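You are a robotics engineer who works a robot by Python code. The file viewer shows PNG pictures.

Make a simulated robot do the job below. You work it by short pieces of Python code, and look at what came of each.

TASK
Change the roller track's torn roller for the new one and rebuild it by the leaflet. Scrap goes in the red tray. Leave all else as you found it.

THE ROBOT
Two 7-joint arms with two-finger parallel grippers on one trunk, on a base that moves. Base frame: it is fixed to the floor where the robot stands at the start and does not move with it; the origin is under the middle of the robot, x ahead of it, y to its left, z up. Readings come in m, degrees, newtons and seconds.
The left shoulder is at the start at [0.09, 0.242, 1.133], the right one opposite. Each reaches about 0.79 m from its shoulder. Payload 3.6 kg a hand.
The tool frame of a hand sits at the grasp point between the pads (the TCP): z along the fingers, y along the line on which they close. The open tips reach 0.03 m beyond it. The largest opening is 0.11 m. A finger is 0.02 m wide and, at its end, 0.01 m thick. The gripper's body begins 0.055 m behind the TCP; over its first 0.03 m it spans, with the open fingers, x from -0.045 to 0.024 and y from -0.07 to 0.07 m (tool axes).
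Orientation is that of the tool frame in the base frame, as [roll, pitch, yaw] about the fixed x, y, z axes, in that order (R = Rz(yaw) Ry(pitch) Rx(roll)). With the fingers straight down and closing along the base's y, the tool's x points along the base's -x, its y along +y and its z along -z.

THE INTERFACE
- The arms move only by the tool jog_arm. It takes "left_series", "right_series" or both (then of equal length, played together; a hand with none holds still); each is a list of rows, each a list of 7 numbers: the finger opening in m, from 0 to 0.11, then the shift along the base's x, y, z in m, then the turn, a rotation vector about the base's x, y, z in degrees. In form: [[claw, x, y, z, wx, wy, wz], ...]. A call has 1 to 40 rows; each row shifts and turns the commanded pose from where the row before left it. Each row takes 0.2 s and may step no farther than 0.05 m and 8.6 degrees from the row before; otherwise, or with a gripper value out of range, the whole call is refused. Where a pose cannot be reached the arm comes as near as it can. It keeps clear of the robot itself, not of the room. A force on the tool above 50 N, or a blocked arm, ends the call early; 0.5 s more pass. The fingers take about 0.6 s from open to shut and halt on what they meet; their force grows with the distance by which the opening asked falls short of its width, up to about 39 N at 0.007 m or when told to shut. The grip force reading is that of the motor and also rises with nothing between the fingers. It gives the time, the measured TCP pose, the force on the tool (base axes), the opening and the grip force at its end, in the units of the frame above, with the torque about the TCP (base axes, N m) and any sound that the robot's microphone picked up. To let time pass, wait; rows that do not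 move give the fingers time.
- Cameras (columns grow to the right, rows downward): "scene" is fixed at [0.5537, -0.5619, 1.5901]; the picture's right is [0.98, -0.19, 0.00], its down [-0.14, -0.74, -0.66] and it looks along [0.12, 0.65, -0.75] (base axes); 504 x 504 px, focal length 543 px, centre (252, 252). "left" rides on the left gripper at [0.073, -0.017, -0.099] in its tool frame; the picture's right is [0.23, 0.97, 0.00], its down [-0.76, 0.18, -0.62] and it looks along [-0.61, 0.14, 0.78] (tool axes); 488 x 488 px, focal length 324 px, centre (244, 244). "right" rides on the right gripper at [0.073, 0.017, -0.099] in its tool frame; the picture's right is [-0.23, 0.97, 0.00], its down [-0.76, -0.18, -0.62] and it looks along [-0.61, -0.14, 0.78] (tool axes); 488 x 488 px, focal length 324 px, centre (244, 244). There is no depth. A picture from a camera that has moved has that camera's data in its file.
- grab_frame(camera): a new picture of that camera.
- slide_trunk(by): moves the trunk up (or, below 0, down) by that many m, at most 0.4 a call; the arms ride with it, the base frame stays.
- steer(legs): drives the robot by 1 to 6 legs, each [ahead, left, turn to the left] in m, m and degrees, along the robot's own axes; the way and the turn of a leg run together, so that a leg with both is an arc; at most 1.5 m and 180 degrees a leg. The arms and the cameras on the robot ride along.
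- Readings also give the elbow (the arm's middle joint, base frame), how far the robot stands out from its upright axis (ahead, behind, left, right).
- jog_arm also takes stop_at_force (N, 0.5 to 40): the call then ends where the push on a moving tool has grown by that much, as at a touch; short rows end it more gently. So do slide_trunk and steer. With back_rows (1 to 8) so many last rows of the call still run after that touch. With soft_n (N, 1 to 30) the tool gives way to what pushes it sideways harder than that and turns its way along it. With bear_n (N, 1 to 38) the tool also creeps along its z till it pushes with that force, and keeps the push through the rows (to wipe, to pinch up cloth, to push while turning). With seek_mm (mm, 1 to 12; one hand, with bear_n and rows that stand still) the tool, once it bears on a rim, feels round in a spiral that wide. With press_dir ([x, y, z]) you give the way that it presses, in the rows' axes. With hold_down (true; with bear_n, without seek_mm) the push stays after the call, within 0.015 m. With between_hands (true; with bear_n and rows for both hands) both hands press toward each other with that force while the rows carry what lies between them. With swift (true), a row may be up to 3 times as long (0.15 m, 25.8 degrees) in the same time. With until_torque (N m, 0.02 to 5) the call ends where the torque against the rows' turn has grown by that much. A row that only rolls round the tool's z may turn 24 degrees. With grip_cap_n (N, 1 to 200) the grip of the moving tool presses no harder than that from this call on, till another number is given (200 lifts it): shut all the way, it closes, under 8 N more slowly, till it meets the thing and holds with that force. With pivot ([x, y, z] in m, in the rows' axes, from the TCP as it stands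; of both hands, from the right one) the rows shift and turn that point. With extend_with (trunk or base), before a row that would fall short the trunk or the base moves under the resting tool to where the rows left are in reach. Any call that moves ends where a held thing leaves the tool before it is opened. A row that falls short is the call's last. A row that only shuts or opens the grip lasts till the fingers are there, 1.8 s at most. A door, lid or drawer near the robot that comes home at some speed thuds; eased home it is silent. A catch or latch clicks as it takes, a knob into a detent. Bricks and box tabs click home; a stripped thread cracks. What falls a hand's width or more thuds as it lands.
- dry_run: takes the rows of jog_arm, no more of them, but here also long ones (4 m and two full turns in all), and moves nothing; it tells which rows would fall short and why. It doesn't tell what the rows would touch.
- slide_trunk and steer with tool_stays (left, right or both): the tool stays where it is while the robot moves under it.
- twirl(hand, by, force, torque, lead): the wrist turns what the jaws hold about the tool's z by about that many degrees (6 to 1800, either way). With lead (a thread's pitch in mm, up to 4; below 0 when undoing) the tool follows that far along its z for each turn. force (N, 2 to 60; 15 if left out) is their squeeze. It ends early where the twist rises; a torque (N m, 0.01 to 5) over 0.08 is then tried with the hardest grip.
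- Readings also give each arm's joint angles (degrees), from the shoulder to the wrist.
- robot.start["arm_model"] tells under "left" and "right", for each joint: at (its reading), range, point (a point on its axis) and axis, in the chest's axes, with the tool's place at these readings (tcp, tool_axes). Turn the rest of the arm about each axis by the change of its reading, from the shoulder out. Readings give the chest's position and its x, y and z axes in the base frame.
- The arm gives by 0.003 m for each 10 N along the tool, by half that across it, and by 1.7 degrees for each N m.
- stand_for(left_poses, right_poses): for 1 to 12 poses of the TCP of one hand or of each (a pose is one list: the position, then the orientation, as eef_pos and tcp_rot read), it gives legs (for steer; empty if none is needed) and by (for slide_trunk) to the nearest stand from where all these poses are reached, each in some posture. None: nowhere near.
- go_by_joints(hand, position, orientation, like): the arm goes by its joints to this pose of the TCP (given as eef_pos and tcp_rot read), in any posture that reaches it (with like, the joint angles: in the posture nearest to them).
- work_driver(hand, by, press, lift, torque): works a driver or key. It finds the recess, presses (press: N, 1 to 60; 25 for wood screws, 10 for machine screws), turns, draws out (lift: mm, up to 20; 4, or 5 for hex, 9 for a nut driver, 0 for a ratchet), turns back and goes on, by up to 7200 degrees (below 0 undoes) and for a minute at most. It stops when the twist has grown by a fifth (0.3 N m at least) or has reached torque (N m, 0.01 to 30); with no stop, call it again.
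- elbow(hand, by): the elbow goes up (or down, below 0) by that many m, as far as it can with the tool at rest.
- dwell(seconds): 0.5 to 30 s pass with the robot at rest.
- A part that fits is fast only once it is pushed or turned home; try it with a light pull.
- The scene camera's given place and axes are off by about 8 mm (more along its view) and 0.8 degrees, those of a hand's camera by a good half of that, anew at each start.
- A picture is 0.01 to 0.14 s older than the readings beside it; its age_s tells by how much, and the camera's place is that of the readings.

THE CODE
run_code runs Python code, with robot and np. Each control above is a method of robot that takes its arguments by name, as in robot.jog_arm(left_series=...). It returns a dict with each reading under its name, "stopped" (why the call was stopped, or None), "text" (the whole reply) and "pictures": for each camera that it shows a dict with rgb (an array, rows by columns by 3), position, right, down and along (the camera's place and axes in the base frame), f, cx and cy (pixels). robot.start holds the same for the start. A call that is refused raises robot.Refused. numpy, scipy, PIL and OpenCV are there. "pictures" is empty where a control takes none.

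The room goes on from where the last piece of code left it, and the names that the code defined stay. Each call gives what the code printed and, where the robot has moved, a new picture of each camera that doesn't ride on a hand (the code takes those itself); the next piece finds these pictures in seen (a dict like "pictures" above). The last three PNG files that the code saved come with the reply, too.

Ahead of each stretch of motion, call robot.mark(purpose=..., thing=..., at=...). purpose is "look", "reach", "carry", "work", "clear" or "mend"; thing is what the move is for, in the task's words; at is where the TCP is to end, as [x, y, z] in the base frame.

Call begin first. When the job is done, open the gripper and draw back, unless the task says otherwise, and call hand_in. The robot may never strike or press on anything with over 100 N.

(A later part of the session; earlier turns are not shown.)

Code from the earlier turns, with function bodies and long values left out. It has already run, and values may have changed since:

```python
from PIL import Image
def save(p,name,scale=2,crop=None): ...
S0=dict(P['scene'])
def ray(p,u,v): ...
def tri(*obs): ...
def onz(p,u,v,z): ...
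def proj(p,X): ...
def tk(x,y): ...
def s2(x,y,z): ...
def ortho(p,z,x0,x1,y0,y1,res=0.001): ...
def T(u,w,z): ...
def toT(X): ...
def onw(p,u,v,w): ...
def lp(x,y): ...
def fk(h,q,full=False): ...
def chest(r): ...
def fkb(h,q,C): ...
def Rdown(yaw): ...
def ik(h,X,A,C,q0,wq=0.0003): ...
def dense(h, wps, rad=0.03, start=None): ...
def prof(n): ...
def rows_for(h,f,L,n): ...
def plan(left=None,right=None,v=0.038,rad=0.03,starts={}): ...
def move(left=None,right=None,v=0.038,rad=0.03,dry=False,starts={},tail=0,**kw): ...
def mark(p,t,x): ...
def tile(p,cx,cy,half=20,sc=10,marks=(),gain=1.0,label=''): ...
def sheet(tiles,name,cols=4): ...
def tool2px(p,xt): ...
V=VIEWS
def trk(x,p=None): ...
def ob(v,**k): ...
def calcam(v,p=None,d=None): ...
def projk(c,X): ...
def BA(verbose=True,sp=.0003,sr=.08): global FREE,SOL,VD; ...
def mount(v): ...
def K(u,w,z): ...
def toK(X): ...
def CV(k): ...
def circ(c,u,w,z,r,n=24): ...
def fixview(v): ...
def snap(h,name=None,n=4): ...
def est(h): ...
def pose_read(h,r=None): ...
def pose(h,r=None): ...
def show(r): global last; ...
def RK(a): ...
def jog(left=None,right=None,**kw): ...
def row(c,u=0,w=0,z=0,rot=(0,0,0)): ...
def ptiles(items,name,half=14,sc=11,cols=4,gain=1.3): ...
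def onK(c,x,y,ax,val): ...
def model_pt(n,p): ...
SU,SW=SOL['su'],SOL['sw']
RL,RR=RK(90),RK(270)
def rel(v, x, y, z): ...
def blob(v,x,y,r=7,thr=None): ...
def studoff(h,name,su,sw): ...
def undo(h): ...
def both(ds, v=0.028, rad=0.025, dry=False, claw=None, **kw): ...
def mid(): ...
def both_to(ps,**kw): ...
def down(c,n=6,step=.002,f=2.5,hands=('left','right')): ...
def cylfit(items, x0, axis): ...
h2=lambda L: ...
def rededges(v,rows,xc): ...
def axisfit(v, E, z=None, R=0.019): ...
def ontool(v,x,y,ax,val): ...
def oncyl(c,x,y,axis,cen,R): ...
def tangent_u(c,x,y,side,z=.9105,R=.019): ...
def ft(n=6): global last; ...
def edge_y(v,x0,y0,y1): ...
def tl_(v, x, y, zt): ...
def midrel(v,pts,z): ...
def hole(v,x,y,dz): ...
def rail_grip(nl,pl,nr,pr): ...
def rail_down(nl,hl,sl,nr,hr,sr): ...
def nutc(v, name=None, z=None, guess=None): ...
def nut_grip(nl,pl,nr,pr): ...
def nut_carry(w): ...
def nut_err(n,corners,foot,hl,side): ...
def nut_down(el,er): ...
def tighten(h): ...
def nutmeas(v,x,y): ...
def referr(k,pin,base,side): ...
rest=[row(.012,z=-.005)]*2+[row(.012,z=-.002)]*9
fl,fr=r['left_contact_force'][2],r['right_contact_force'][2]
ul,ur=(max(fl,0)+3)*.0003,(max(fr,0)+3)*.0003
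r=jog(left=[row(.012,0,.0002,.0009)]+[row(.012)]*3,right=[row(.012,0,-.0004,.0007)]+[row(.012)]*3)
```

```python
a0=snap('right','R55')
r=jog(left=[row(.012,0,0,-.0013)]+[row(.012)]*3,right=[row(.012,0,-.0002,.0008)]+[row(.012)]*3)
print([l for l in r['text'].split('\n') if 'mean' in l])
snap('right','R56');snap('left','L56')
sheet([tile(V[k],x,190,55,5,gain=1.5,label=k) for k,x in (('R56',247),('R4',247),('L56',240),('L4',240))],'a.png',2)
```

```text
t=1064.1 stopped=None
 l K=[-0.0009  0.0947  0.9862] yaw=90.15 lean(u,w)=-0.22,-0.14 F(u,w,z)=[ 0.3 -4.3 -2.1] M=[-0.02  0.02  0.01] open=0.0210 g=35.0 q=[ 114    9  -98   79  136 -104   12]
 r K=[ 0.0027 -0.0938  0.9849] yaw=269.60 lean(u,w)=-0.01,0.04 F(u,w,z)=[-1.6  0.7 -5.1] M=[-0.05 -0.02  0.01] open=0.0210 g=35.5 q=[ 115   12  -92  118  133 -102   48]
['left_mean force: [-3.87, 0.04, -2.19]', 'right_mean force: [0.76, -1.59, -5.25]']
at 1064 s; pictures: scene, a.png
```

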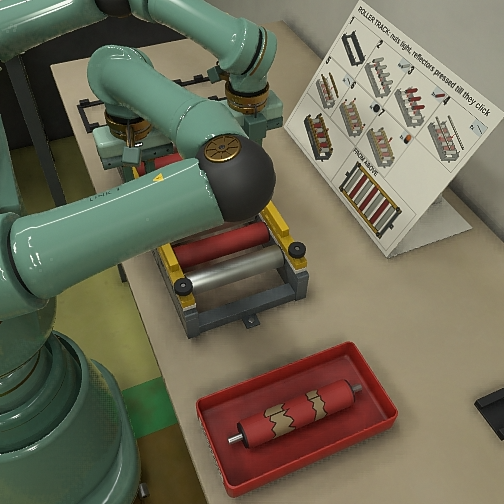

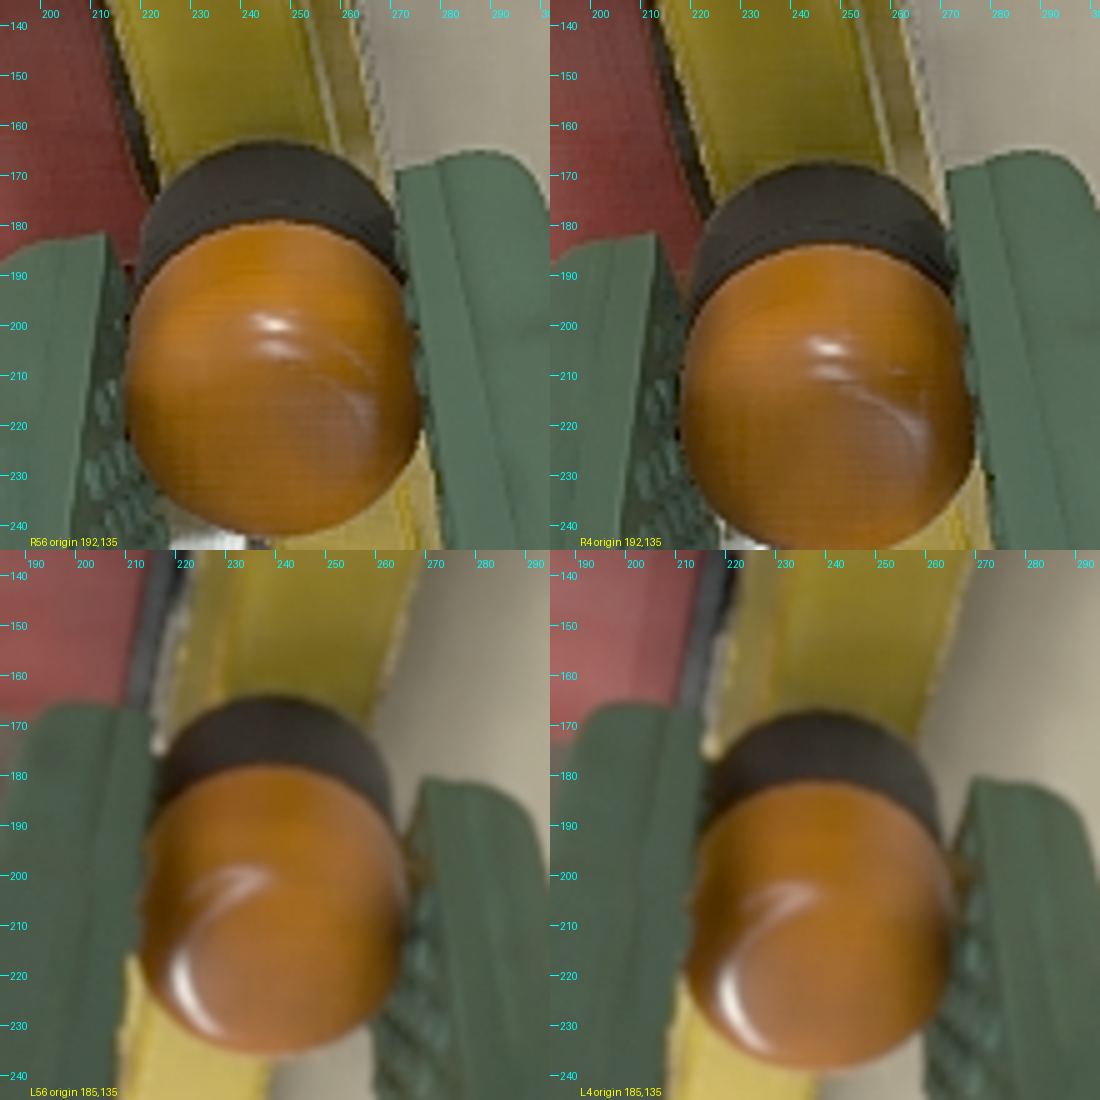

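```python
mark('clear','reflectors',K(-.33,-.12,1.12))
jog(left=[row(.045,z=-.0005)],right=[row(.045,z=-.0012)])
xl,xr=toK(est('left')[0]),toK(est('right')[0])
a=dict(left=[(K(xl[0],xl[1],1.06),None,.05),(K(.27,-.06,1.12),RL,.11)],right=[(K(xr[0],xr[1],1.06),None,.05),(K(-.33,-.11,1.12),RR,.11)])
move(**a,dry=True);move(**a)
p=snap('scene','S9',8)
im=Image.new('RGB',(1440,1350))
im.paste(Image.fromarray(S0['rgb']).crop((90,60,330,510)).resize((720,1350),Image.LANCZOS),(0,0));im.paste(Image.fromarray(p['rgb']).crop((90,60,330,510)).resize((720,1350),Image.LANCZOS),(720,0));im.save('a.png')
save(snap('left','L57'),'l.png');save(snap('right','R57'),'r.png')
```

```text
t=1065.2 stopped=None
 l K=[-0.0006  0.0946  0.9858] yaw=90.17 lean(u,w)=-0.22,-0.16 F(u,w,z)=[ 0.9  0.8 -0.8] M=[ 0.01 -0.02  0.03] open=0.0447 g=0.1 q=[ 114    9  -98   79  136 -104   12]
 r K=[ 0.0037 -0.094   0.9865] yaw=269.63 lean(u,w)=0.03,0.02 F(u,w,z)=[-0.2  0.7  0.1] M=[-0.02 -0.03  0.03] open=0.0452 g=0.2 q=[ 115   12  -92  118  133 -102   48]
13 right hand would fall short: row 11, 12, 13 (row 11: joint 1, 5 at its end (1 is at the shoulder); short by 0.018 m and 0.0 degrees; another posture of the arm reaches the last pose; with extend_with the robot looks for a place from which the rows are in reach)
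t=1067.9 stopped=None
 l K=[ 0.2405 -0.0421  1.1142] yaw=90.02 lean(u,w)=-0.07,-0.04 F(u,w,z)=[-0.2  0.9 -0.8] M=[ 0.03  0.01 -0.01] open=0.1029 g=0.2 q=[ 140   57  -99  121  162 -123   18]
 r K=[-0.2792 -0.1067  1.1102] yaw=270.17 lean(u,w)=0.00,0.24 F(u,w,z)=[-0.  -0.8 -0.4] M=[0.03 0.01 0.01] open=0.1031 g=0.0 q=[ 170   64 -127  132  164 -114    7]
 | right hand out of reach, approached as far as the arm can: row 11 (row 11: joint 1, 5 at its end (1 is at the shoulder); short by 0.016 m and 0.0 degrees)
at 1068 s; pictures: scene, a.png, l.png, r.png
```

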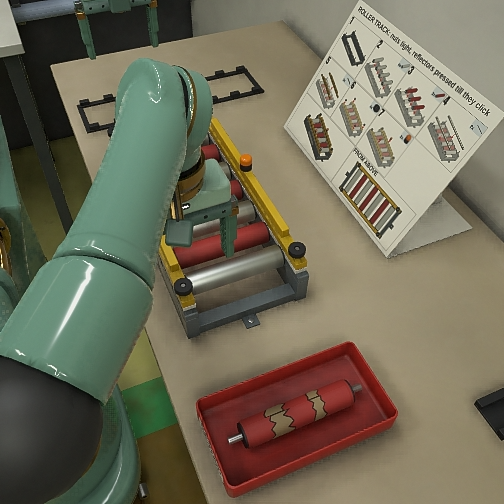

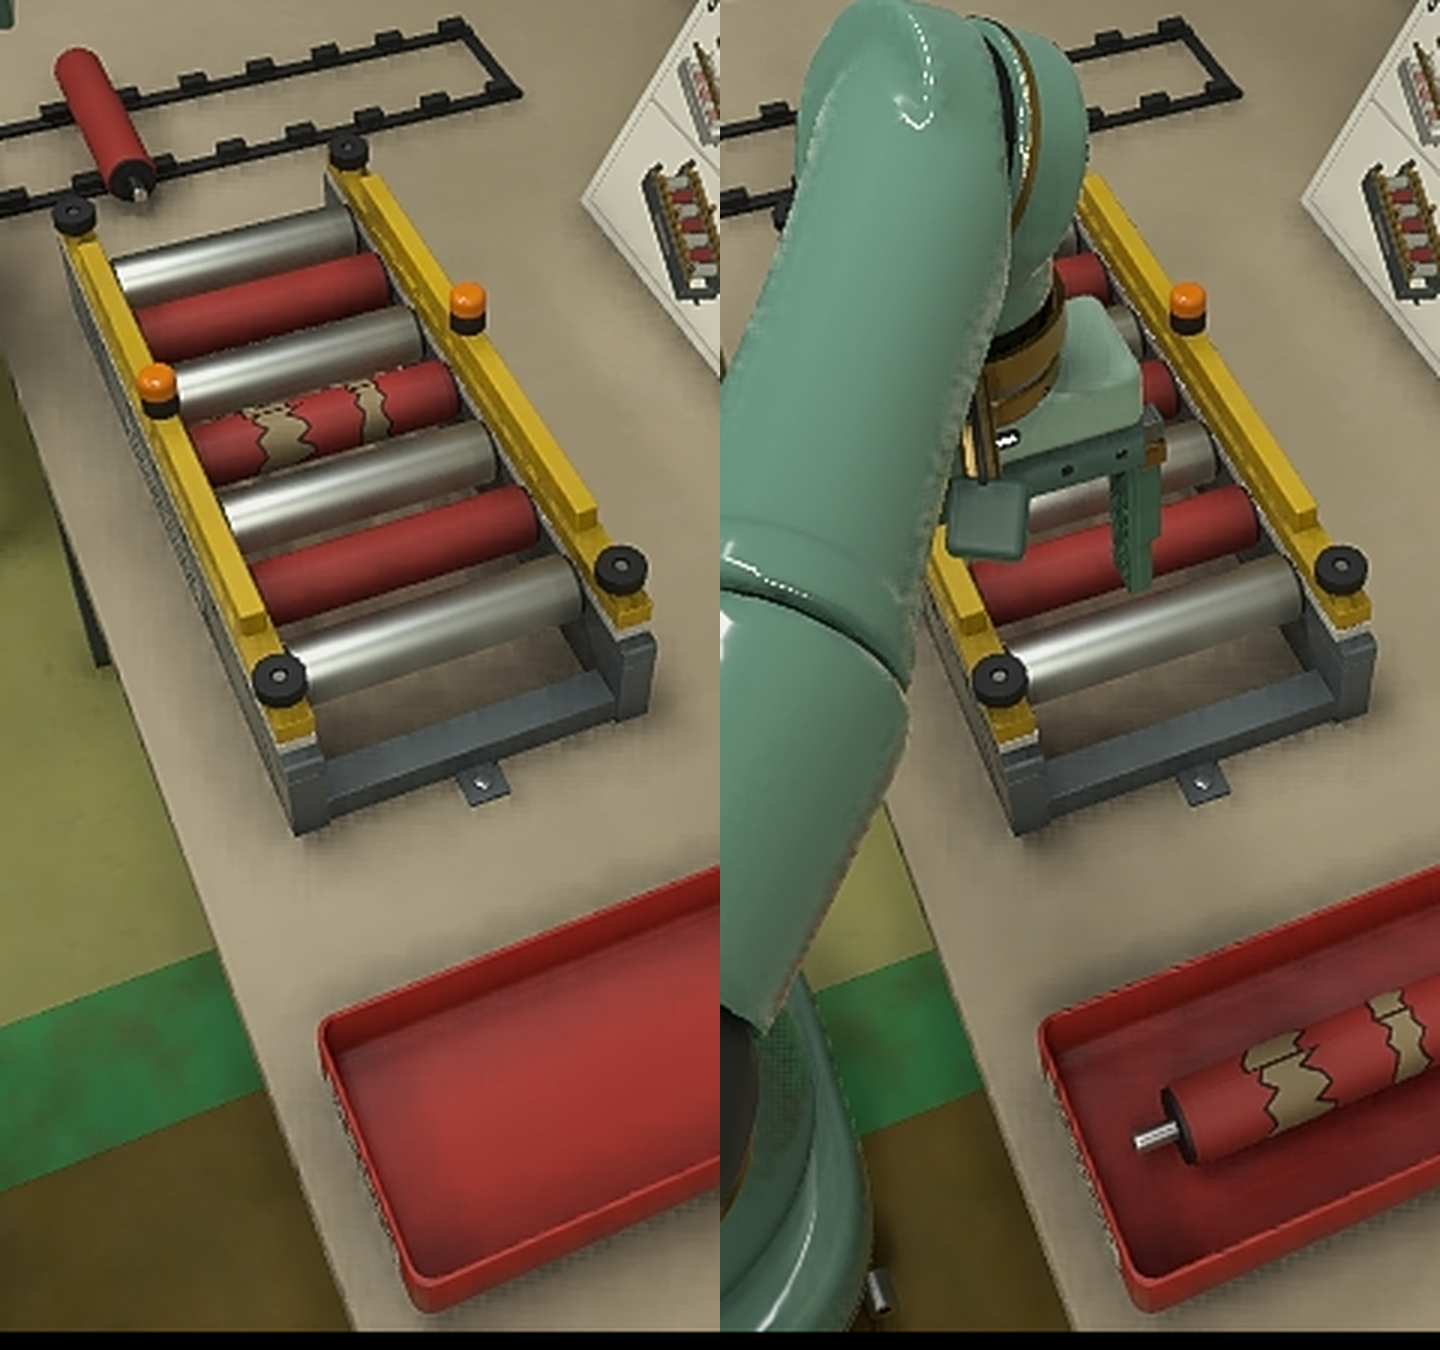

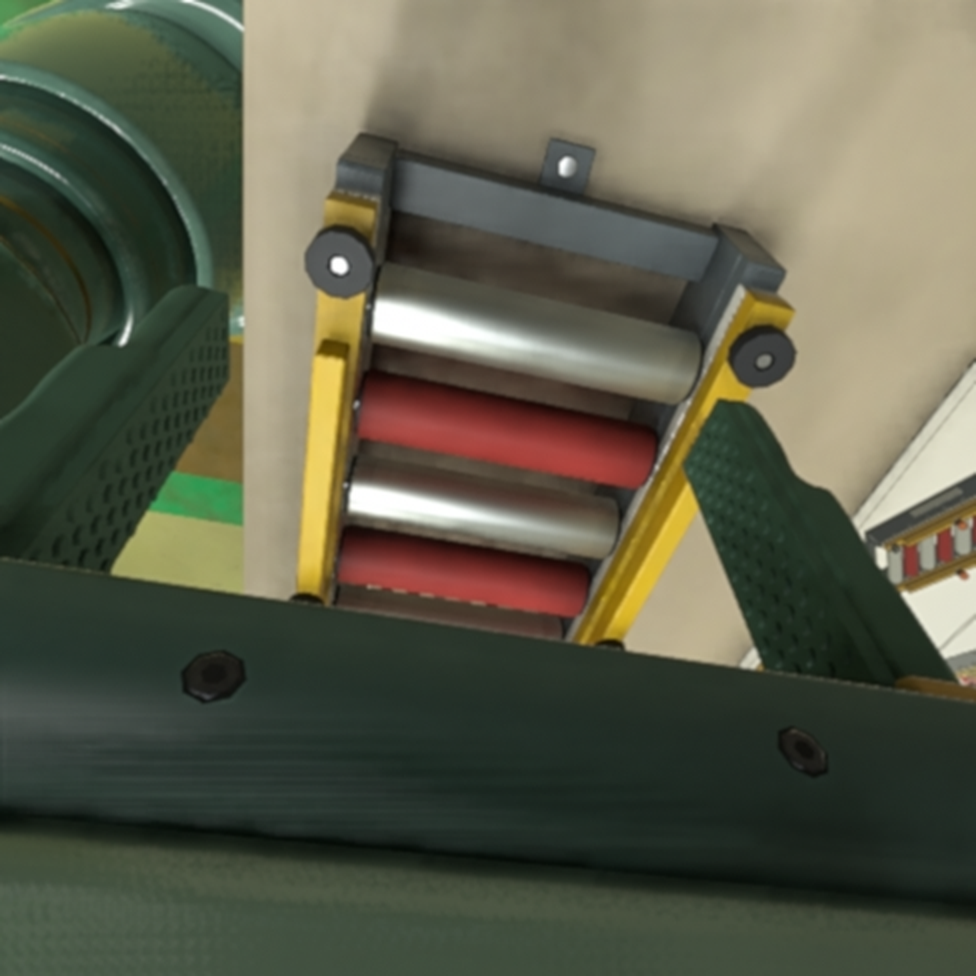

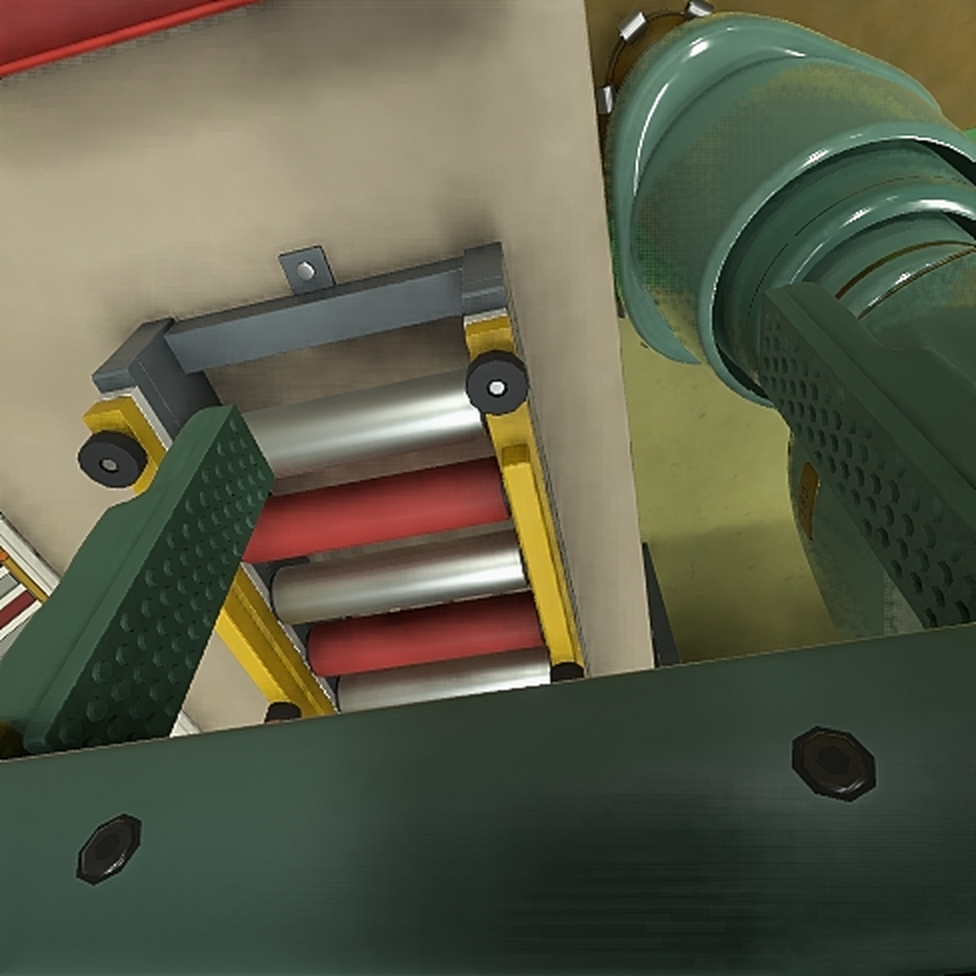

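Request:
hand_in()

```text
Handed in.
```

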